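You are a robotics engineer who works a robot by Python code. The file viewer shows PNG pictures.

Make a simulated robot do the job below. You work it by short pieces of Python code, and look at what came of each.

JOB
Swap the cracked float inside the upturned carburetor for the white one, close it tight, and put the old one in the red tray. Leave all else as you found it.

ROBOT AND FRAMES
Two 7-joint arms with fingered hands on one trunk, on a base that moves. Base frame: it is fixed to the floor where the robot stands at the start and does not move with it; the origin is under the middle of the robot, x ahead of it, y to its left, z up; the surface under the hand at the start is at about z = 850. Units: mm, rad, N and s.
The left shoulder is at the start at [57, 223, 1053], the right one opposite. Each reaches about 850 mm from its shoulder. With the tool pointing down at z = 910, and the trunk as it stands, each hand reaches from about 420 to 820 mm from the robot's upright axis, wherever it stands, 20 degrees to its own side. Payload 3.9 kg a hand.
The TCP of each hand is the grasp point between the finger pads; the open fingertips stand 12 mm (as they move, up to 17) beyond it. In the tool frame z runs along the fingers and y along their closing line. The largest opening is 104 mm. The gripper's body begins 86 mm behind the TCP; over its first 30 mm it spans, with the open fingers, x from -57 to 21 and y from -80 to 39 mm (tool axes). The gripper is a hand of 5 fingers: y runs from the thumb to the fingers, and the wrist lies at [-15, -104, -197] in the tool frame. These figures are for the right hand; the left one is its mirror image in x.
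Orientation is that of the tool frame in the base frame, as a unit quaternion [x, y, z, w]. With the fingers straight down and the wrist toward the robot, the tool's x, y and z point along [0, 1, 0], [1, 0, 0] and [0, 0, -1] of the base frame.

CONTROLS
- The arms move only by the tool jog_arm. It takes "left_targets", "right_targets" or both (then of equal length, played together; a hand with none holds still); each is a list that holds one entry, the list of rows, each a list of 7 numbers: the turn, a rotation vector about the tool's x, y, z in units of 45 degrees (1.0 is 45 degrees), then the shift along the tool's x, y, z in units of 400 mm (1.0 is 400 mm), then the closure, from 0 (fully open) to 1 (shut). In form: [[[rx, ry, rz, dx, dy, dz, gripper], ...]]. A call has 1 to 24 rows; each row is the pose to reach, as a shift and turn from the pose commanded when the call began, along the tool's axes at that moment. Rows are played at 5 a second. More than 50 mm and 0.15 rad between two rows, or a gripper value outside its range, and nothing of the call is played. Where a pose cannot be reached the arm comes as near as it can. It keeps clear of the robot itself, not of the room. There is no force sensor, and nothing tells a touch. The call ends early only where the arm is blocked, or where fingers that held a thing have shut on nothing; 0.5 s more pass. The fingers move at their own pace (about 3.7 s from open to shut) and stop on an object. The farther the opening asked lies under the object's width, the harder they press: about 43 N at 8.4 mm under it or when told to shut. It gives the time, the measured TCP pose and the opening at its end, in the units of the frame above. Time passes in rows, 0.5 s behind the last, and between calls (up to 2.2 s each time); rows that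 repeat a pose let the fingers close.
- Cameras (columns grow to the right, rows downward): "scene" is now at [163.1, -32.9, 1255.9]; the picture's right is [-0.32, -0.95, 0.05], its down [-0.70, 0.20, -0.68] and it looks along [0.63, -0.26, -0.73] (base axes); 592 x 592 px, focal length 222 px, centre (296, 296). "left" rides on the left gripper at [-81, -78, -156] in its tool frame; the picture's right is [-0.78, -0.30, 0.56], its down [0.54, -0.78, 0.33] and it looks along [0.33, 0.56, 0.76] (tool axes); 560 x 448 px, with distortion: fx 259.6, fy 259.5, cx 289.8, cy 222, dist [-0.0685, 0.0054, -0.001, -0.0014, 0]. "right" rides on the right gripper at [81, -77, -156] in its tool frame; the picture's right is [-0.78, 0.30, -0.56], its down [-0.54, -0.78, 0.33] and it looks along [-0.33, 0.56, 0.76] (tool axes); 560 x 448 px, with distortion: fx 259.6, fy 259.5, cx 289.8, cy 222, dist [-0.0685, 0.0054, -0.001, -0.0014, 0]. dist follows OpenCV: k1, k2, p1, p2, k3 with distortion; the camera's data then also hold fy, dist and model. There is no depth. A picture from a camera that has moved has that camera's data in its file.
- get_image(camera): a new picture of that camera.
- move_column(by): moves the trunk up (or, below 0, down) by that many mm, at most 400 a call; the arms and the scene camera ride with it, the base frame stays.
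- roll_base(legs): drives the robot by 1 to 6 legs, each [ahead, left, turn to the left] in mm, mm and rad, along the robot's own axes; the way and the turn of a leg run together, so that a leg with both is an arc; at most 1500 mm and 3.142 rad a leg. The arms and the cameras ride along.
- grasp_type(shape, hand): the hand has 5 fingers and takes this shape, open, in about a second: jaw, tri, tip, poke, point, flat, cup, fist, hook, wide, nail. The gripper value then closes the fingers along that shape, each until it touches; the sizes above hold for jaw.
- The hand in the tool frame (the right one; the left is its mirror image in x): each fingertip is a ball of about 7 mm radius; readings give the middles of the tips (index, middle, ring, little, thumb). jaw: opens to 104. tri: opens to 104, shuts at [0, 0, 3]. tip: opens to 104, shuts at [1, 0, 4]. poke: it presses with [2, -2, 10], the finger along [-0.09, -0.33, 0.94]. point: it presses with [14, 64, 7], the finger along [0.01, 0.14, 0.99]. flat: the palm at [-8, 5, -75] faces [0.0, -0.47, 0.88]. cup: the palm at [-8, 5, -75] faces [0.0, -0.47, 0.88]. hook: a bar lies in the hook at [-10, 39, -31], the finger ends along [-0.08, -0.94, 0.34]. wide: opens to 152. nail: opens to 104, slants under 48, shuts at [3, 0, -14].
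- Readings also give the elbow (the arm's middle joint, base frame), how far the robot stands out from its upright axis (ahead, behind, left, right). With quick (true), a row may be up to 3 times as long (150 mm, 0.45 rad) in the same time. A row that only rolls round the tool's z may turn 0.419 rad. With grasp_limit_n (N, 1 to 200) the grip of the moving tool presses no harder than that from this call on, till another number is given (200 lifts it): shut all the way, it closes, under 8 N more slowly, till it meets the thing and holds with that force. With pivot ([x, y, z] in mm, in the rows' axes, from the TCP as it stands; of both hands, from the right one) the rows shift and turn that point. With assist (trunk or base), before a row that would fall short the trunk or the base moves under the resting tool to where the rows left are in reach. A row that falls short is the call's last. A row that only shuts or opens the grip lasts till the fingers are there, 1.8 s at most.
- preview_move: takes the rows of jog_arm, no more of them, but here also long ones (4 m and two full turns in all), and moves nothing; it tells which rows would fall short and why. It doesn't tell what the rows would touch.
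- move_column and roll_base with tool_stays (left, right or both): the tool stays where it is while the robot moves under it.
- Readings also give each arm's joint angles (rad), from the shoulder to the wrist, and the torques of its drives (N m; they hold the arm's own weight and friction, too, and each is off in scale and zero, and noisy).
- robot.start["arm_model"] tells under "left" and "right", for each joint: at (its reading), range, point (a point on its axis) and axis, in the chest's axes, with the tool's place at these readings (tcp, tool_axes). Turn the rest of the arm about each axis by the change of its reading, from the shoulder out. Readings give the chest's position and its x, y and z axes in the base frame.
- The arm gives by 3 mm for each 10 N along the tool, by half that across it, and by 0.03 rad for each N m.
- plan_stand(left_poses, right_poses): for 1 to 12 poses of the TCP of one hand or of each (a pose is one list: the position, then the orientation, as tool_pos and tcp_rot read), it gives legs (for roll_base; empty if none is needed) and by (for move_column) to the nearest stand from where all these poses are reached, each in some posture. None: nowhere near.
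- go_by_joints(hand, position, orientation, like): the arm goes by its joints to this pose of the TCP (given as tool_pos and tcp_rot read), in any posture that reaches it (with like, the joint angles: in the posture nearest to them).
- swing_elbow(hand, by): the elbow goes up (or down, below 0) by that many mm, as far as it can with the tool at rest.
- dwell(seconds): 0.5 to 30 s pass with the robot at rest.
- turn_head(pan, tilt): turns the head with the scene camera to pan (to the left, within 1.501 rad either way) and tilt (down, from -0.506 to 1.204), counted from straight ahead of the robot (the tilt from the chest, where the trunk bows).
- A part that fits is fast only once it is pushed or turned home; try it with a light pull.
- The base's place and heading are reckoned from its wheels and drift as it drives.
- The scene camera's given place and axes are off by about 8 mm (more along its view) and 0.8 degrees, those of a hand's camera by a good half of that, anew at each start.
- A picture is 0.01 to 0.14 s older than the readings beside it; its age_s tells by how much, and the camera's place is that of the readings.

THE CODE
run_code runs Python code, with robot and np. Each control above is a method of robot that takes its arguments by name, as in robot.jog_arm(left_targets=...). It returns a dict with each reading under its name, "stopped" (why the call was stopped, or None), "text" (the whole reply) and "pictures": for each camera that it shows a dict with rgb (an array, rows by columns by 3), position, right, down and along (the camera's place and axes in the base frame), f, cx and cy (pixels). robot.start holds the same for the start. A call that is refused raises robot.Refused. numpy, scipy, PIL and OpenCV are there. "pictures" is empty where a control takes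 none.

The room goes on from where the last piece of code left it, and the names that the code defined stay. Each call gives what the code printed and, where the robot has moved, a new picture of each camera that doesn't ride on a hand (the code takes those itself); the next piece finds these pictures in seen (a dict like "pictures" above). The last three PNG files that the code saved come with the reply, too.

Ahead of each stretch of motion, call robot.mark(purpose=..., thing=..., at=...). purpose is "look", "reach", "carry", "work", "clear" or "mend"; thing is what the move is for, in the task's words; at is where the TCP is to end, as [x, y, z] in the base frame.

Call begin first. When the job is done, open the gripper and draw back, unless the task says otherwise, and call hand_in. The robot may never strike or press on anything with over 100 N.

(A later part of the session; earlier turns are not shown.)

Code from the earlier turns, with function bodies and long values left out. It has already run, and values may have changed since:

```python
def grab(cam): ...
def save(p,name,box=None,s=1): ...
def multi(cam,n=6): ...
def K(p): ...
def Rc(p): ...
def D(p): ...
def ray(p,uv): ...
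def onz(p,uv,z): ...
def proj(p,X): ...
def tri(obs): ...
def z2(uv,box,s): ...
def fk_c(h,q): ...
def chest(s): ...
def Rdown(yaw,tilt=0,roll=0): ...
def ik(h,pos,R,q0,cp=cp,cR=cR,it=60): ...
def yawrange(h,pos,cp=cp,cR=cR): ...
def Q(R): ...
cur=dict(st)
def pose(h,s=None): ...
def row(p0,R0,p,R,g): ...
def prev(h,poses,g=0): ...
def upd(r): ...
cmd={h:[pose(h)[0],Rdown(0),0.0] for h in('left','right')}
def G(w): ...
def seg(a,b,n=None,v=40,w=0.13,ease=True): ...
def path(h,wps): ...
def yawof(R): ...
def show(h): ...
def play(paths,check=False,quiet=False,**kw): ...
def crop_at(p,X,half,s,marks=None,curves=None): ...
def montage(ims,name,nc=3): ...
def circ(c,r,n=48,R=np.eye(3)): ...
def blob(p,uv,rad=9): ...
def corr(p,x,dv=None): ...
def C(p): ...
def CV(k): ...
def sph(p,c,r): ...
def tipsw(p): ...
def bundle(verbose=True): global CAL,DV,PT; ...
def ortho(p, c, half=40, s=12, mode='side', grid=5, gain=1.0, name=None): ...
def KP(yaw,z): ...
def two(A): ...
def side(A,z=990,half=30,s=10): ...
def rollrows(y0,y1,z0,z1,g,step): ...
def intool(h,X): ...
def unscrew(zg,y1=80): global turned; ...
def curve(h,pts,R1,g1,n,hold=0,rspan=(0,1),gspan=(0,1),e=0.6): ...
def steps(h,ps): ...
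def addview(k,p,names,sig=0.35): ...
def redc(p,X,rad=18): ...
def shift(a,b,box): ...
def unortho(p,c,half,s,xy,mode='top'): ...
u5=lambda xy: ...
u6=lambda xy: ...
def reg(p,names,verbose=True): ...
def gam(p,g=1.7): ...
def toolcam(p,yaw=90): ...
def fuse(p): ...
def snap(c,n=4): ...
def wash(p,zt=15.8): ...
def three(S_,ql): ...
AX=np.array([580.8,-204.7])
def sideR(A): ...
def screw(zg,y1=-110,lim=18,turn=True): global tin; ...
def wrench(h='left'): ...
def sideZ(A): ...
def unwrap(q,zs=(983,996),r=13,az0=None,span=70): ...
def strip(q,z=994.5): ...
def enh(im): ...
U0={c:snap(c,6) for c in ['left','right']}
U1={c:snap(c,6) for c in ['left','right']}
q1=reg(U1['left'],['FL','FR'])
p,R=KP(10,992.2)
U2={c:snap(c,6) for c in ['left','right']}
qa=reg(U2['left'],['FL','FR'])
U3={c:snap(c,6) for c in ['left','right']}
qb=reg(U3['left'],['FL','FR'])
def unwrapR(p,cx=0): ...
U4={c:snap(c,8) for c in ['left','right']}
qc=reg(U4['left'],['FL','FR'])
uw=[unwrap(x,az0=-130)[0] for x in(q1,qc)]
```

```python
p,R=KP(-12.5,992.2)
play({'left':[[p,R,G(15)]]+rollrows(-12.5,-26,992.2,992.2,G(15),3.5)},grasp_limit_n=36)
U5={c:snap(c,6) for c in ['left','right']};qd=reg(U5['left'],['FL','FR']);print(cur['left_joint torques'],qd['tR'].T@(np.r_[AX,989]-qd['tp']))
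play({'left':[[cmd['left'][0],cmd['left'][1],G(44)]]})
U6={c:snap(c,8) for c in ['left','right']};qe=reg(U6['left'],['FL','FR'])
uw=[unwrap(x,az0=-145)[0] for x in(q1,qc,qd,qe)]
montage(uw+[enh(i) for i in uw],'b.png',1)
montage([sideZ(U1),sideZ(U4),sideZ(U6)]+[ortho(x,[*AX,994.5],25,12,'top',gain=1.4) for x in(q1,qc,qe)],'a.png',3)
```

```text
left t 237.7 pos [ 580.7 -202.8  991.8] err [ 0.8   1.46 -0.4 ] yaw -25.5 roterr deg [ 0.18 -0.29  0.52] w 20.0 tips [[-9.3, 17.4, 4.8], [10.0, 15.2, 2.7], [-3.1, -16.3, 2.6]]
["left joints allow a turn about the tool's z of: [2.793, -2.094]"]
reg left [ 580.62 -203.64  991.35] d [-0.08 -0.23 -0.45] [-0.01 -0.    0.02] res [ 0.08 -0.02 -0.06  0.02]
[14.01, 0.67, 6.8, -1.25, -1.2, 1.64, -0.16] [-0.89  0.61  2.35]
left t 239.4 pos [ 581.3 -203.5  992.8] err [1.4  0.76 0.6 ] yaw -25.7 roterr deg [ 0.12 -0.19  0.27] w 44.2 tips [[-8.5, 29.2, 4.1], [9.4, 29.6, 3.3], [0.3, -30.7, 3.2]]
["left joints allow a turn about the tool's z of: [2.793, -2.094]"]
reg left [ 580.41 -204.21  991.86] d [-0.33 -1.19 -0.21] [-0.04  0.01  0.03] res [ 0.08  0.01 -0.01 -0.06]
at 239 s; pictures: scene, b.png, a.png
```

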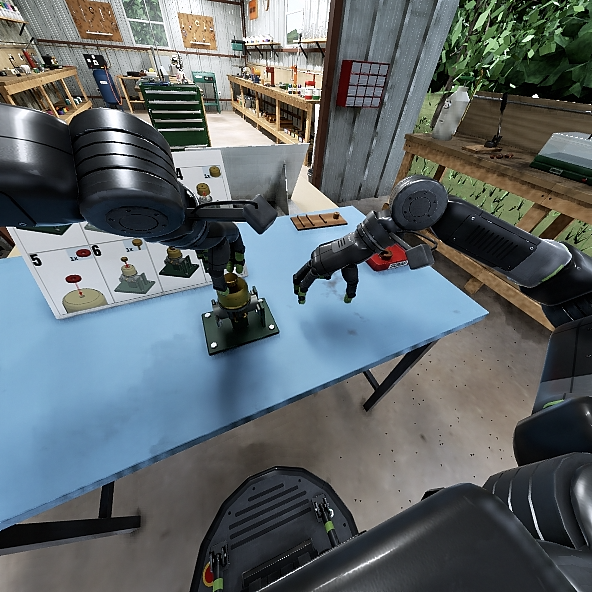

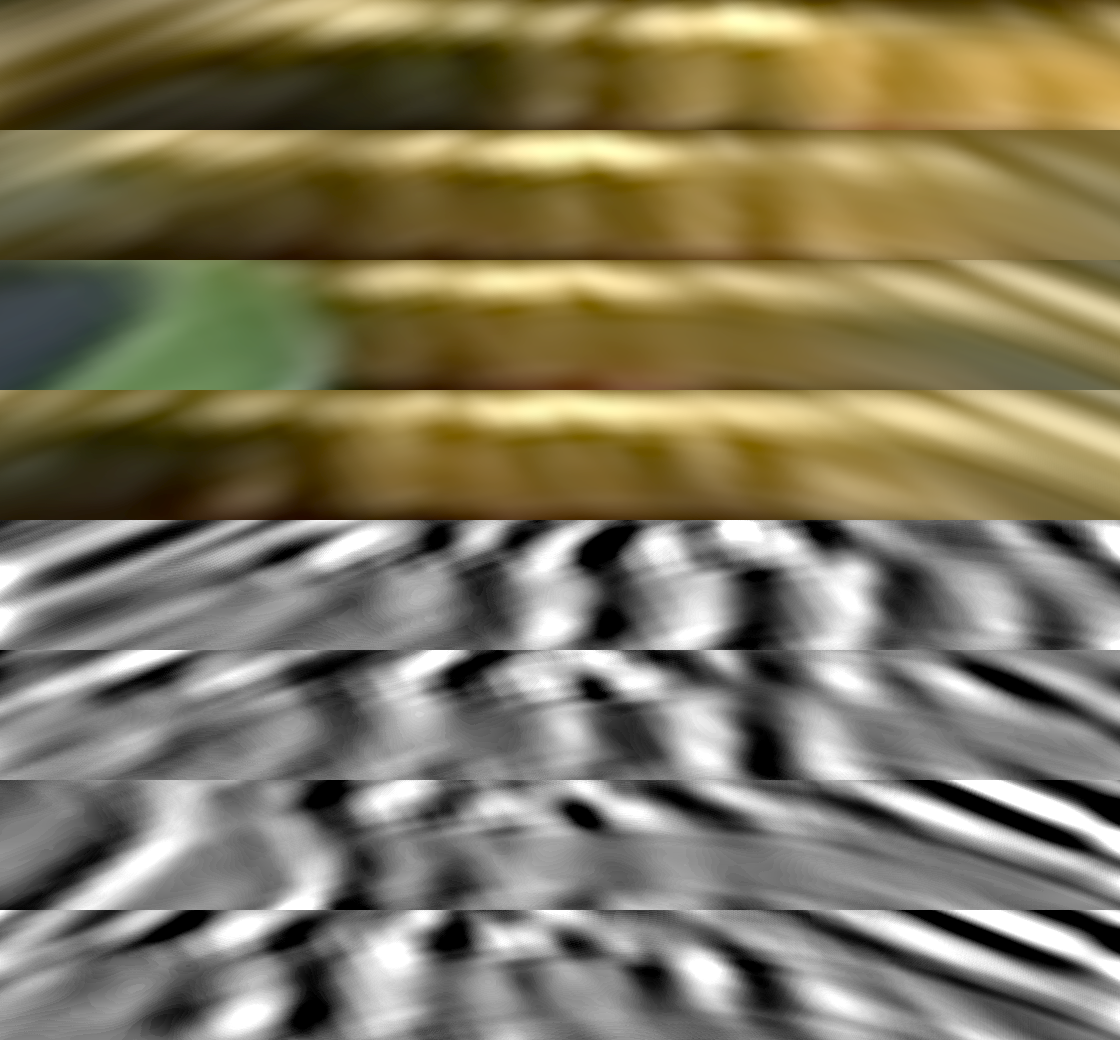

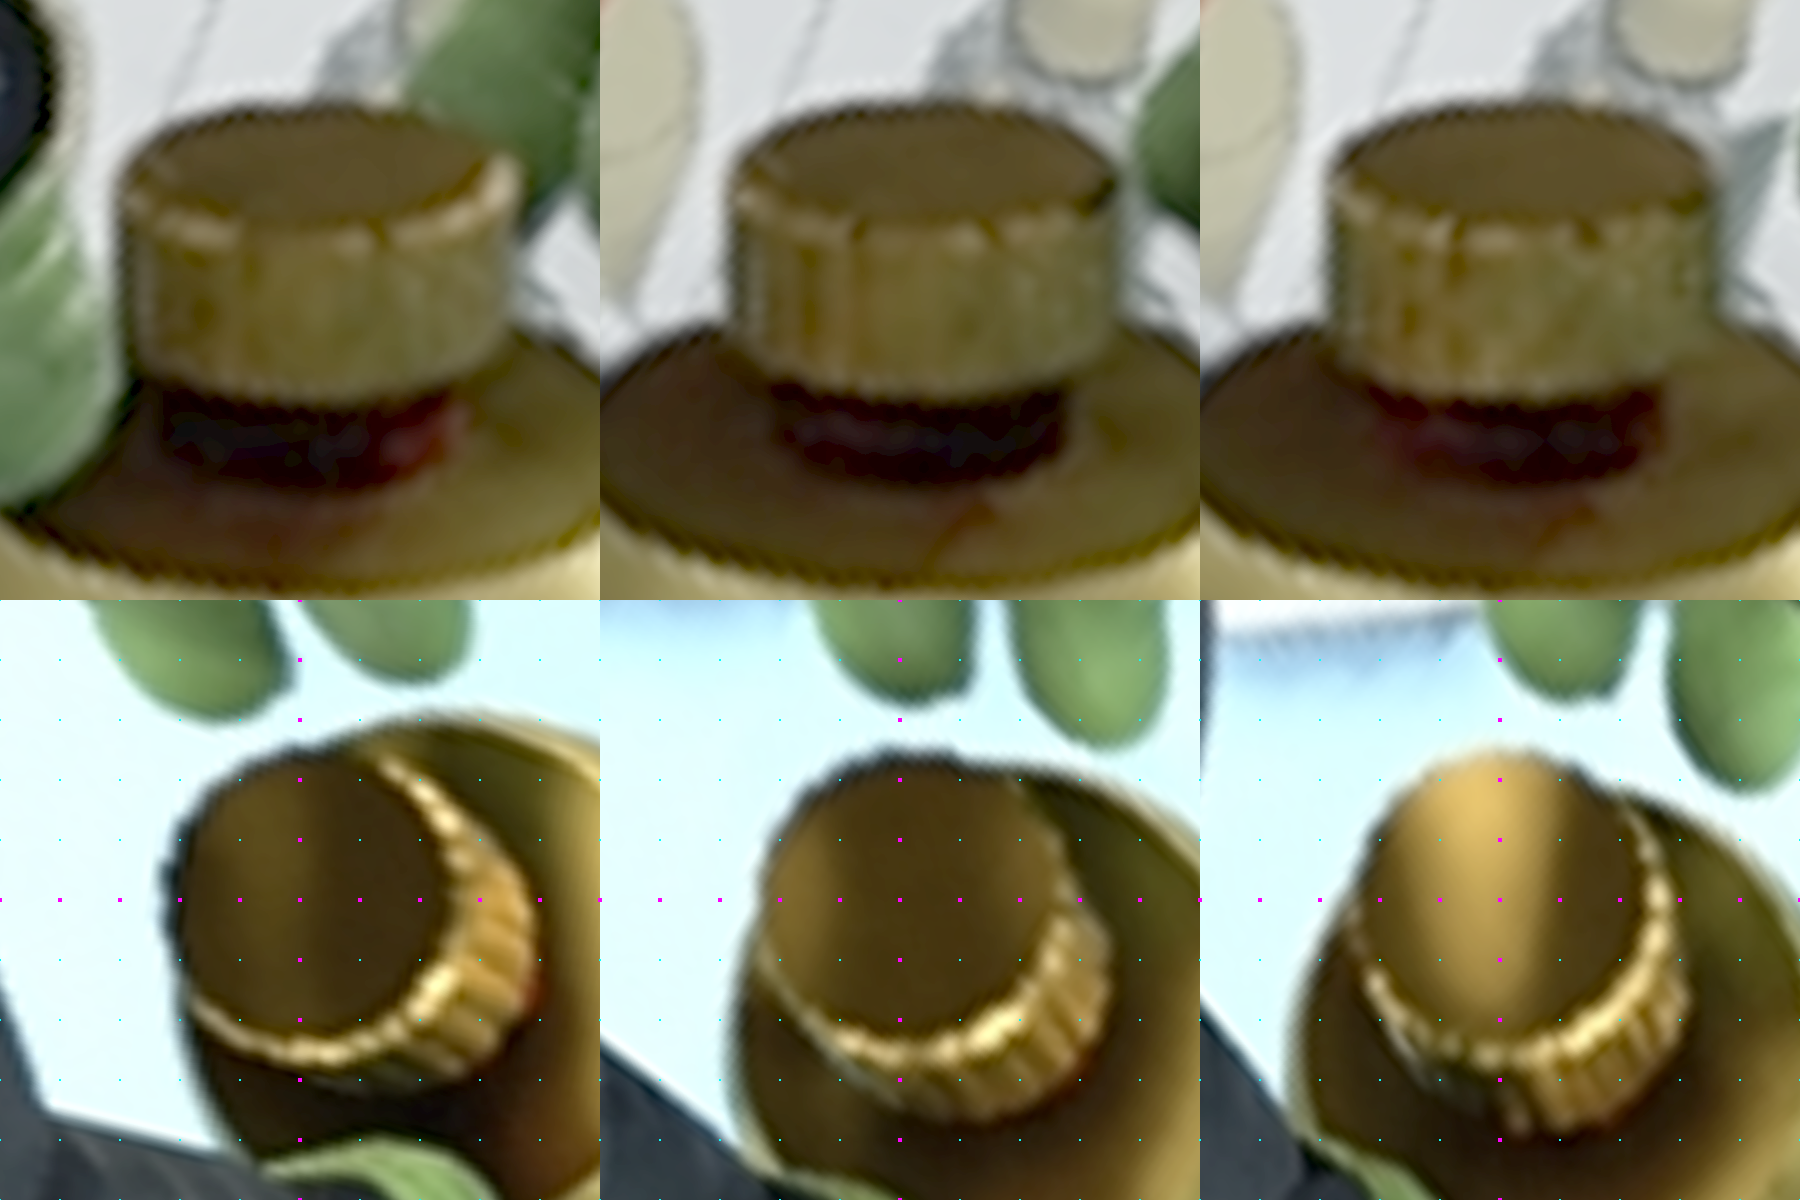

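```python
robot.mark(purpose='clear',thing='carburetor',at=[520,-10,1070])
pl=curve('left',[[580,-204,1070],[520,-10,1070]],Rdown(-45),G(90),10,rspan=(0.3,1),gspan=(0.2,1),e=0.7)
pr=curve('right',[[500,-450,1030]],Rdown(45),G(90),10,e=0.7)
print(steps('left',pl),steps('right',pr),np.array([p[0] for p in pl[:4]]))
pl=curve('left',[[580,-204,1050],[580,-204,1080],[520,-10,1070]],Rdown(-45),G(90),10,rspan=(0.3,1),gspan=(0.2,1),e=0.7)
print(steps('left',pl),np.array([p[0] for p in pl[:4]]))
play({'left':pl,'right':pr})
E={c:snap(c) for c in ['left','right','scene']}
save(E['right'],'a.png',s=2);save(E['left'],'b.png',s=2);save(E['scene'],'c.png',(170,190,450,370),4.5)
```

```text
(np.float64(39.23955108377746), 0.05286908324962084) (np.float64(20.368684538888676), 0.04853144173562889) [[ 579.74 -203.67 1000.36]
 [ 578.57 -199.8  1013.84]
 [ 574.36 -186.03 1032.46]
 [ 565.94 -158.69 1049.26]]
(np.float64(41.933539005092626), 0.05286908324962084) [[ 579.91 -204.2  1000.95]
 [ 579.74 -203.53 1016.02]
 [ 577.76 -196.94 1040.19]
 [ 569.51 -170.14 1060.94]]
left t 242.1 pos [ 519.4   -8.5 1071.6] err [-0.6  1.5  1.6] yaw -44.8 roterr deg [-0.11 -0.04  0.18] w 89.5 tips [[-8.7, 51.6, 4.1], [8.4, 52.1, 3.6], [-0.7, -52.3, 3.1]]
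right t 242.1 pos [ 499.8 -448.5 1030.9] err [-0.2  1.5  0.9] yaw 45.1 roterr deg [ 0.06 -0.15  0.08] w 90.1 tips [[9.3, 52.3, 3.6], [-7.9, 51.7, 4.0], [0.0, -52.9, 2.6]]
["left joints allow a turn about the tool's z of: [2.967, -3.142]", "right joints allow a turn about the tool's z of: [3.142, -2.967]"]
at 242 s; pictures: scene, a.png, b.png, c.png
```

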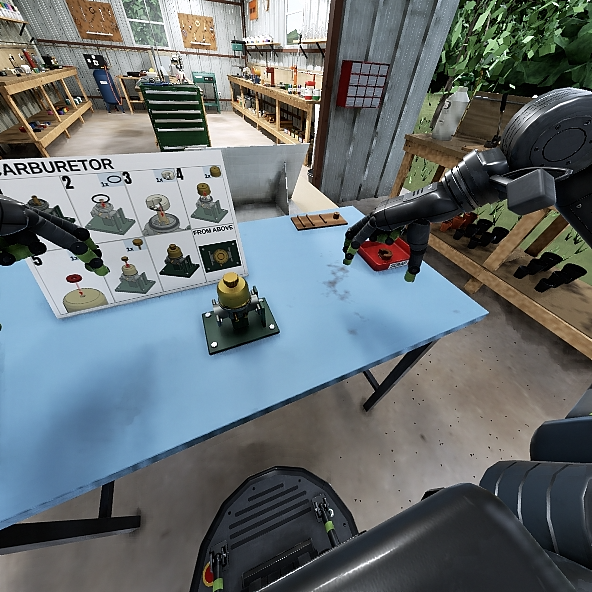

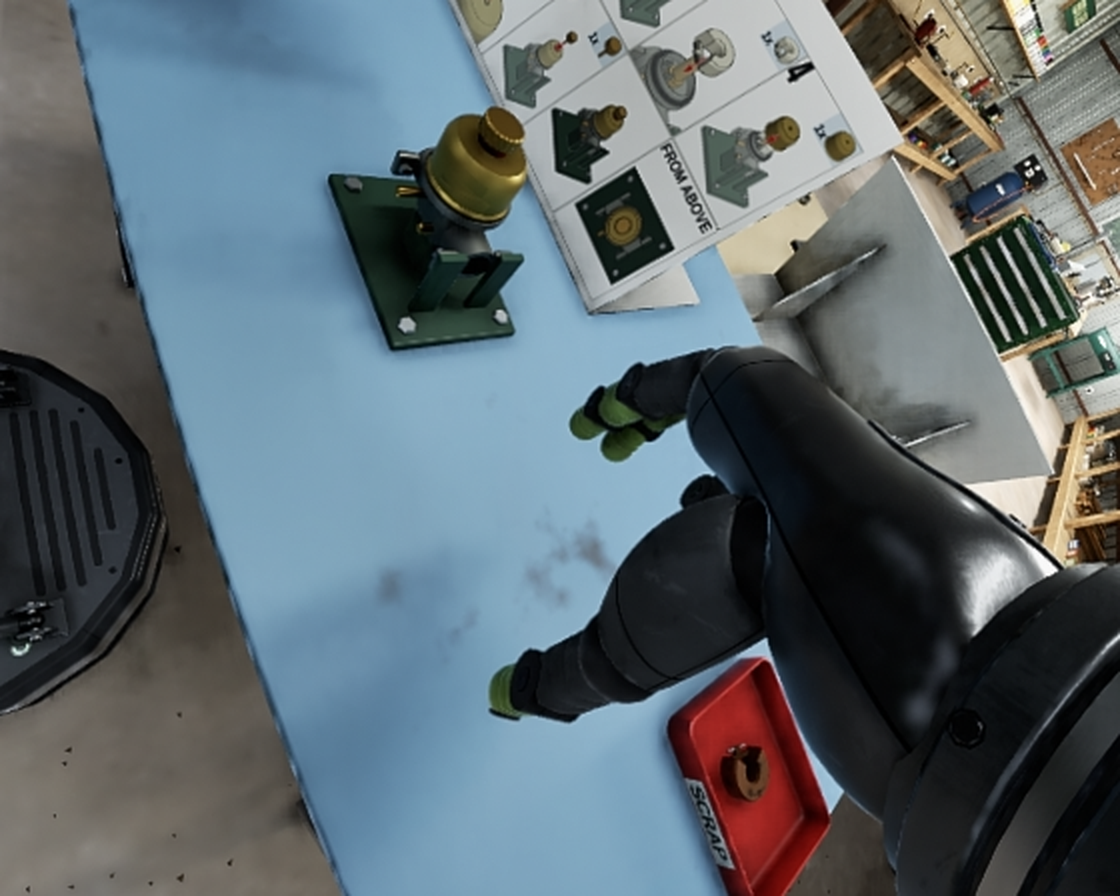

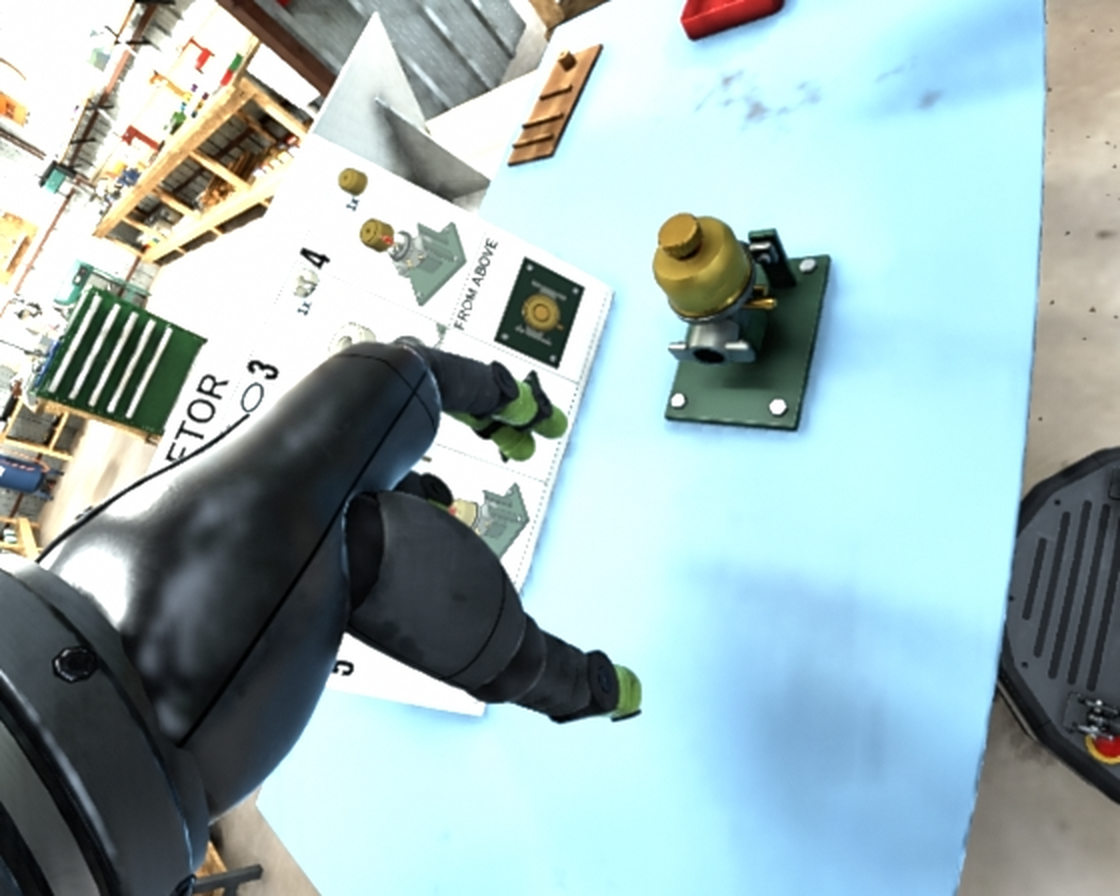

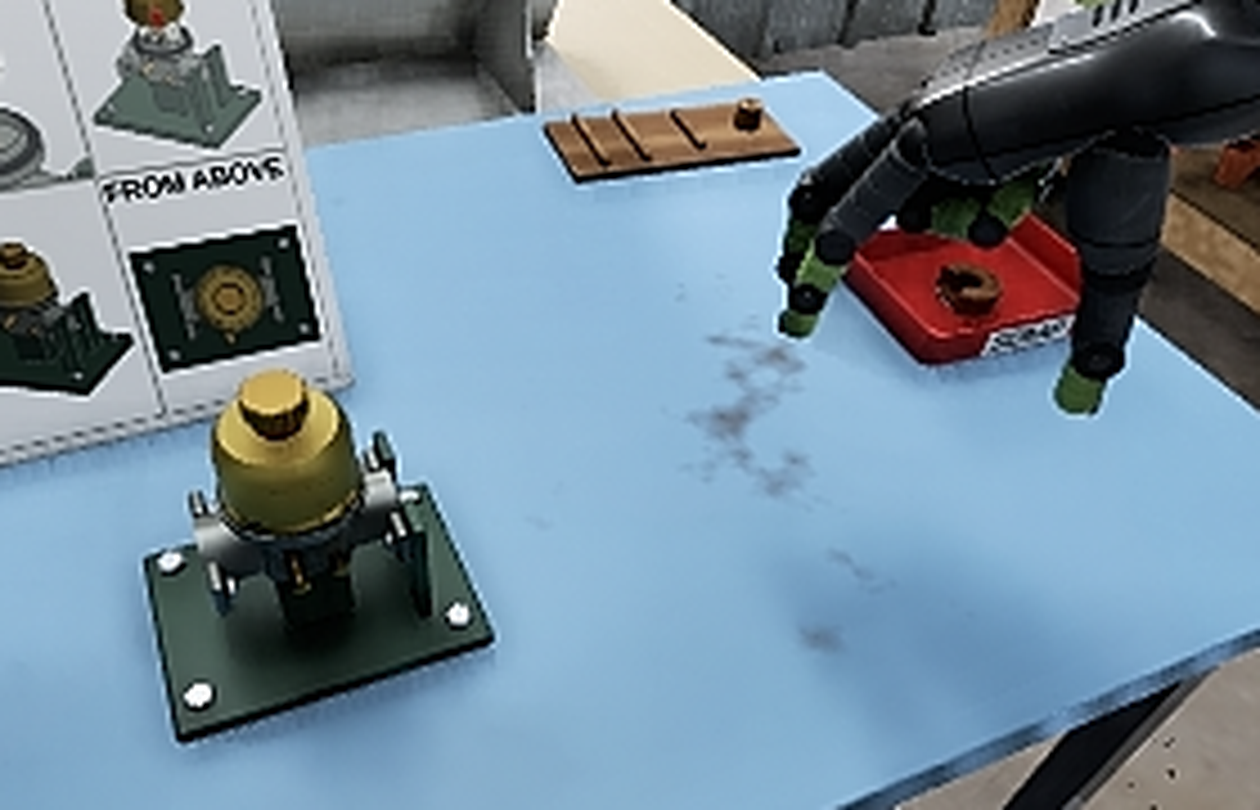

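Request:
hand_in()

```text
Handed in.
```

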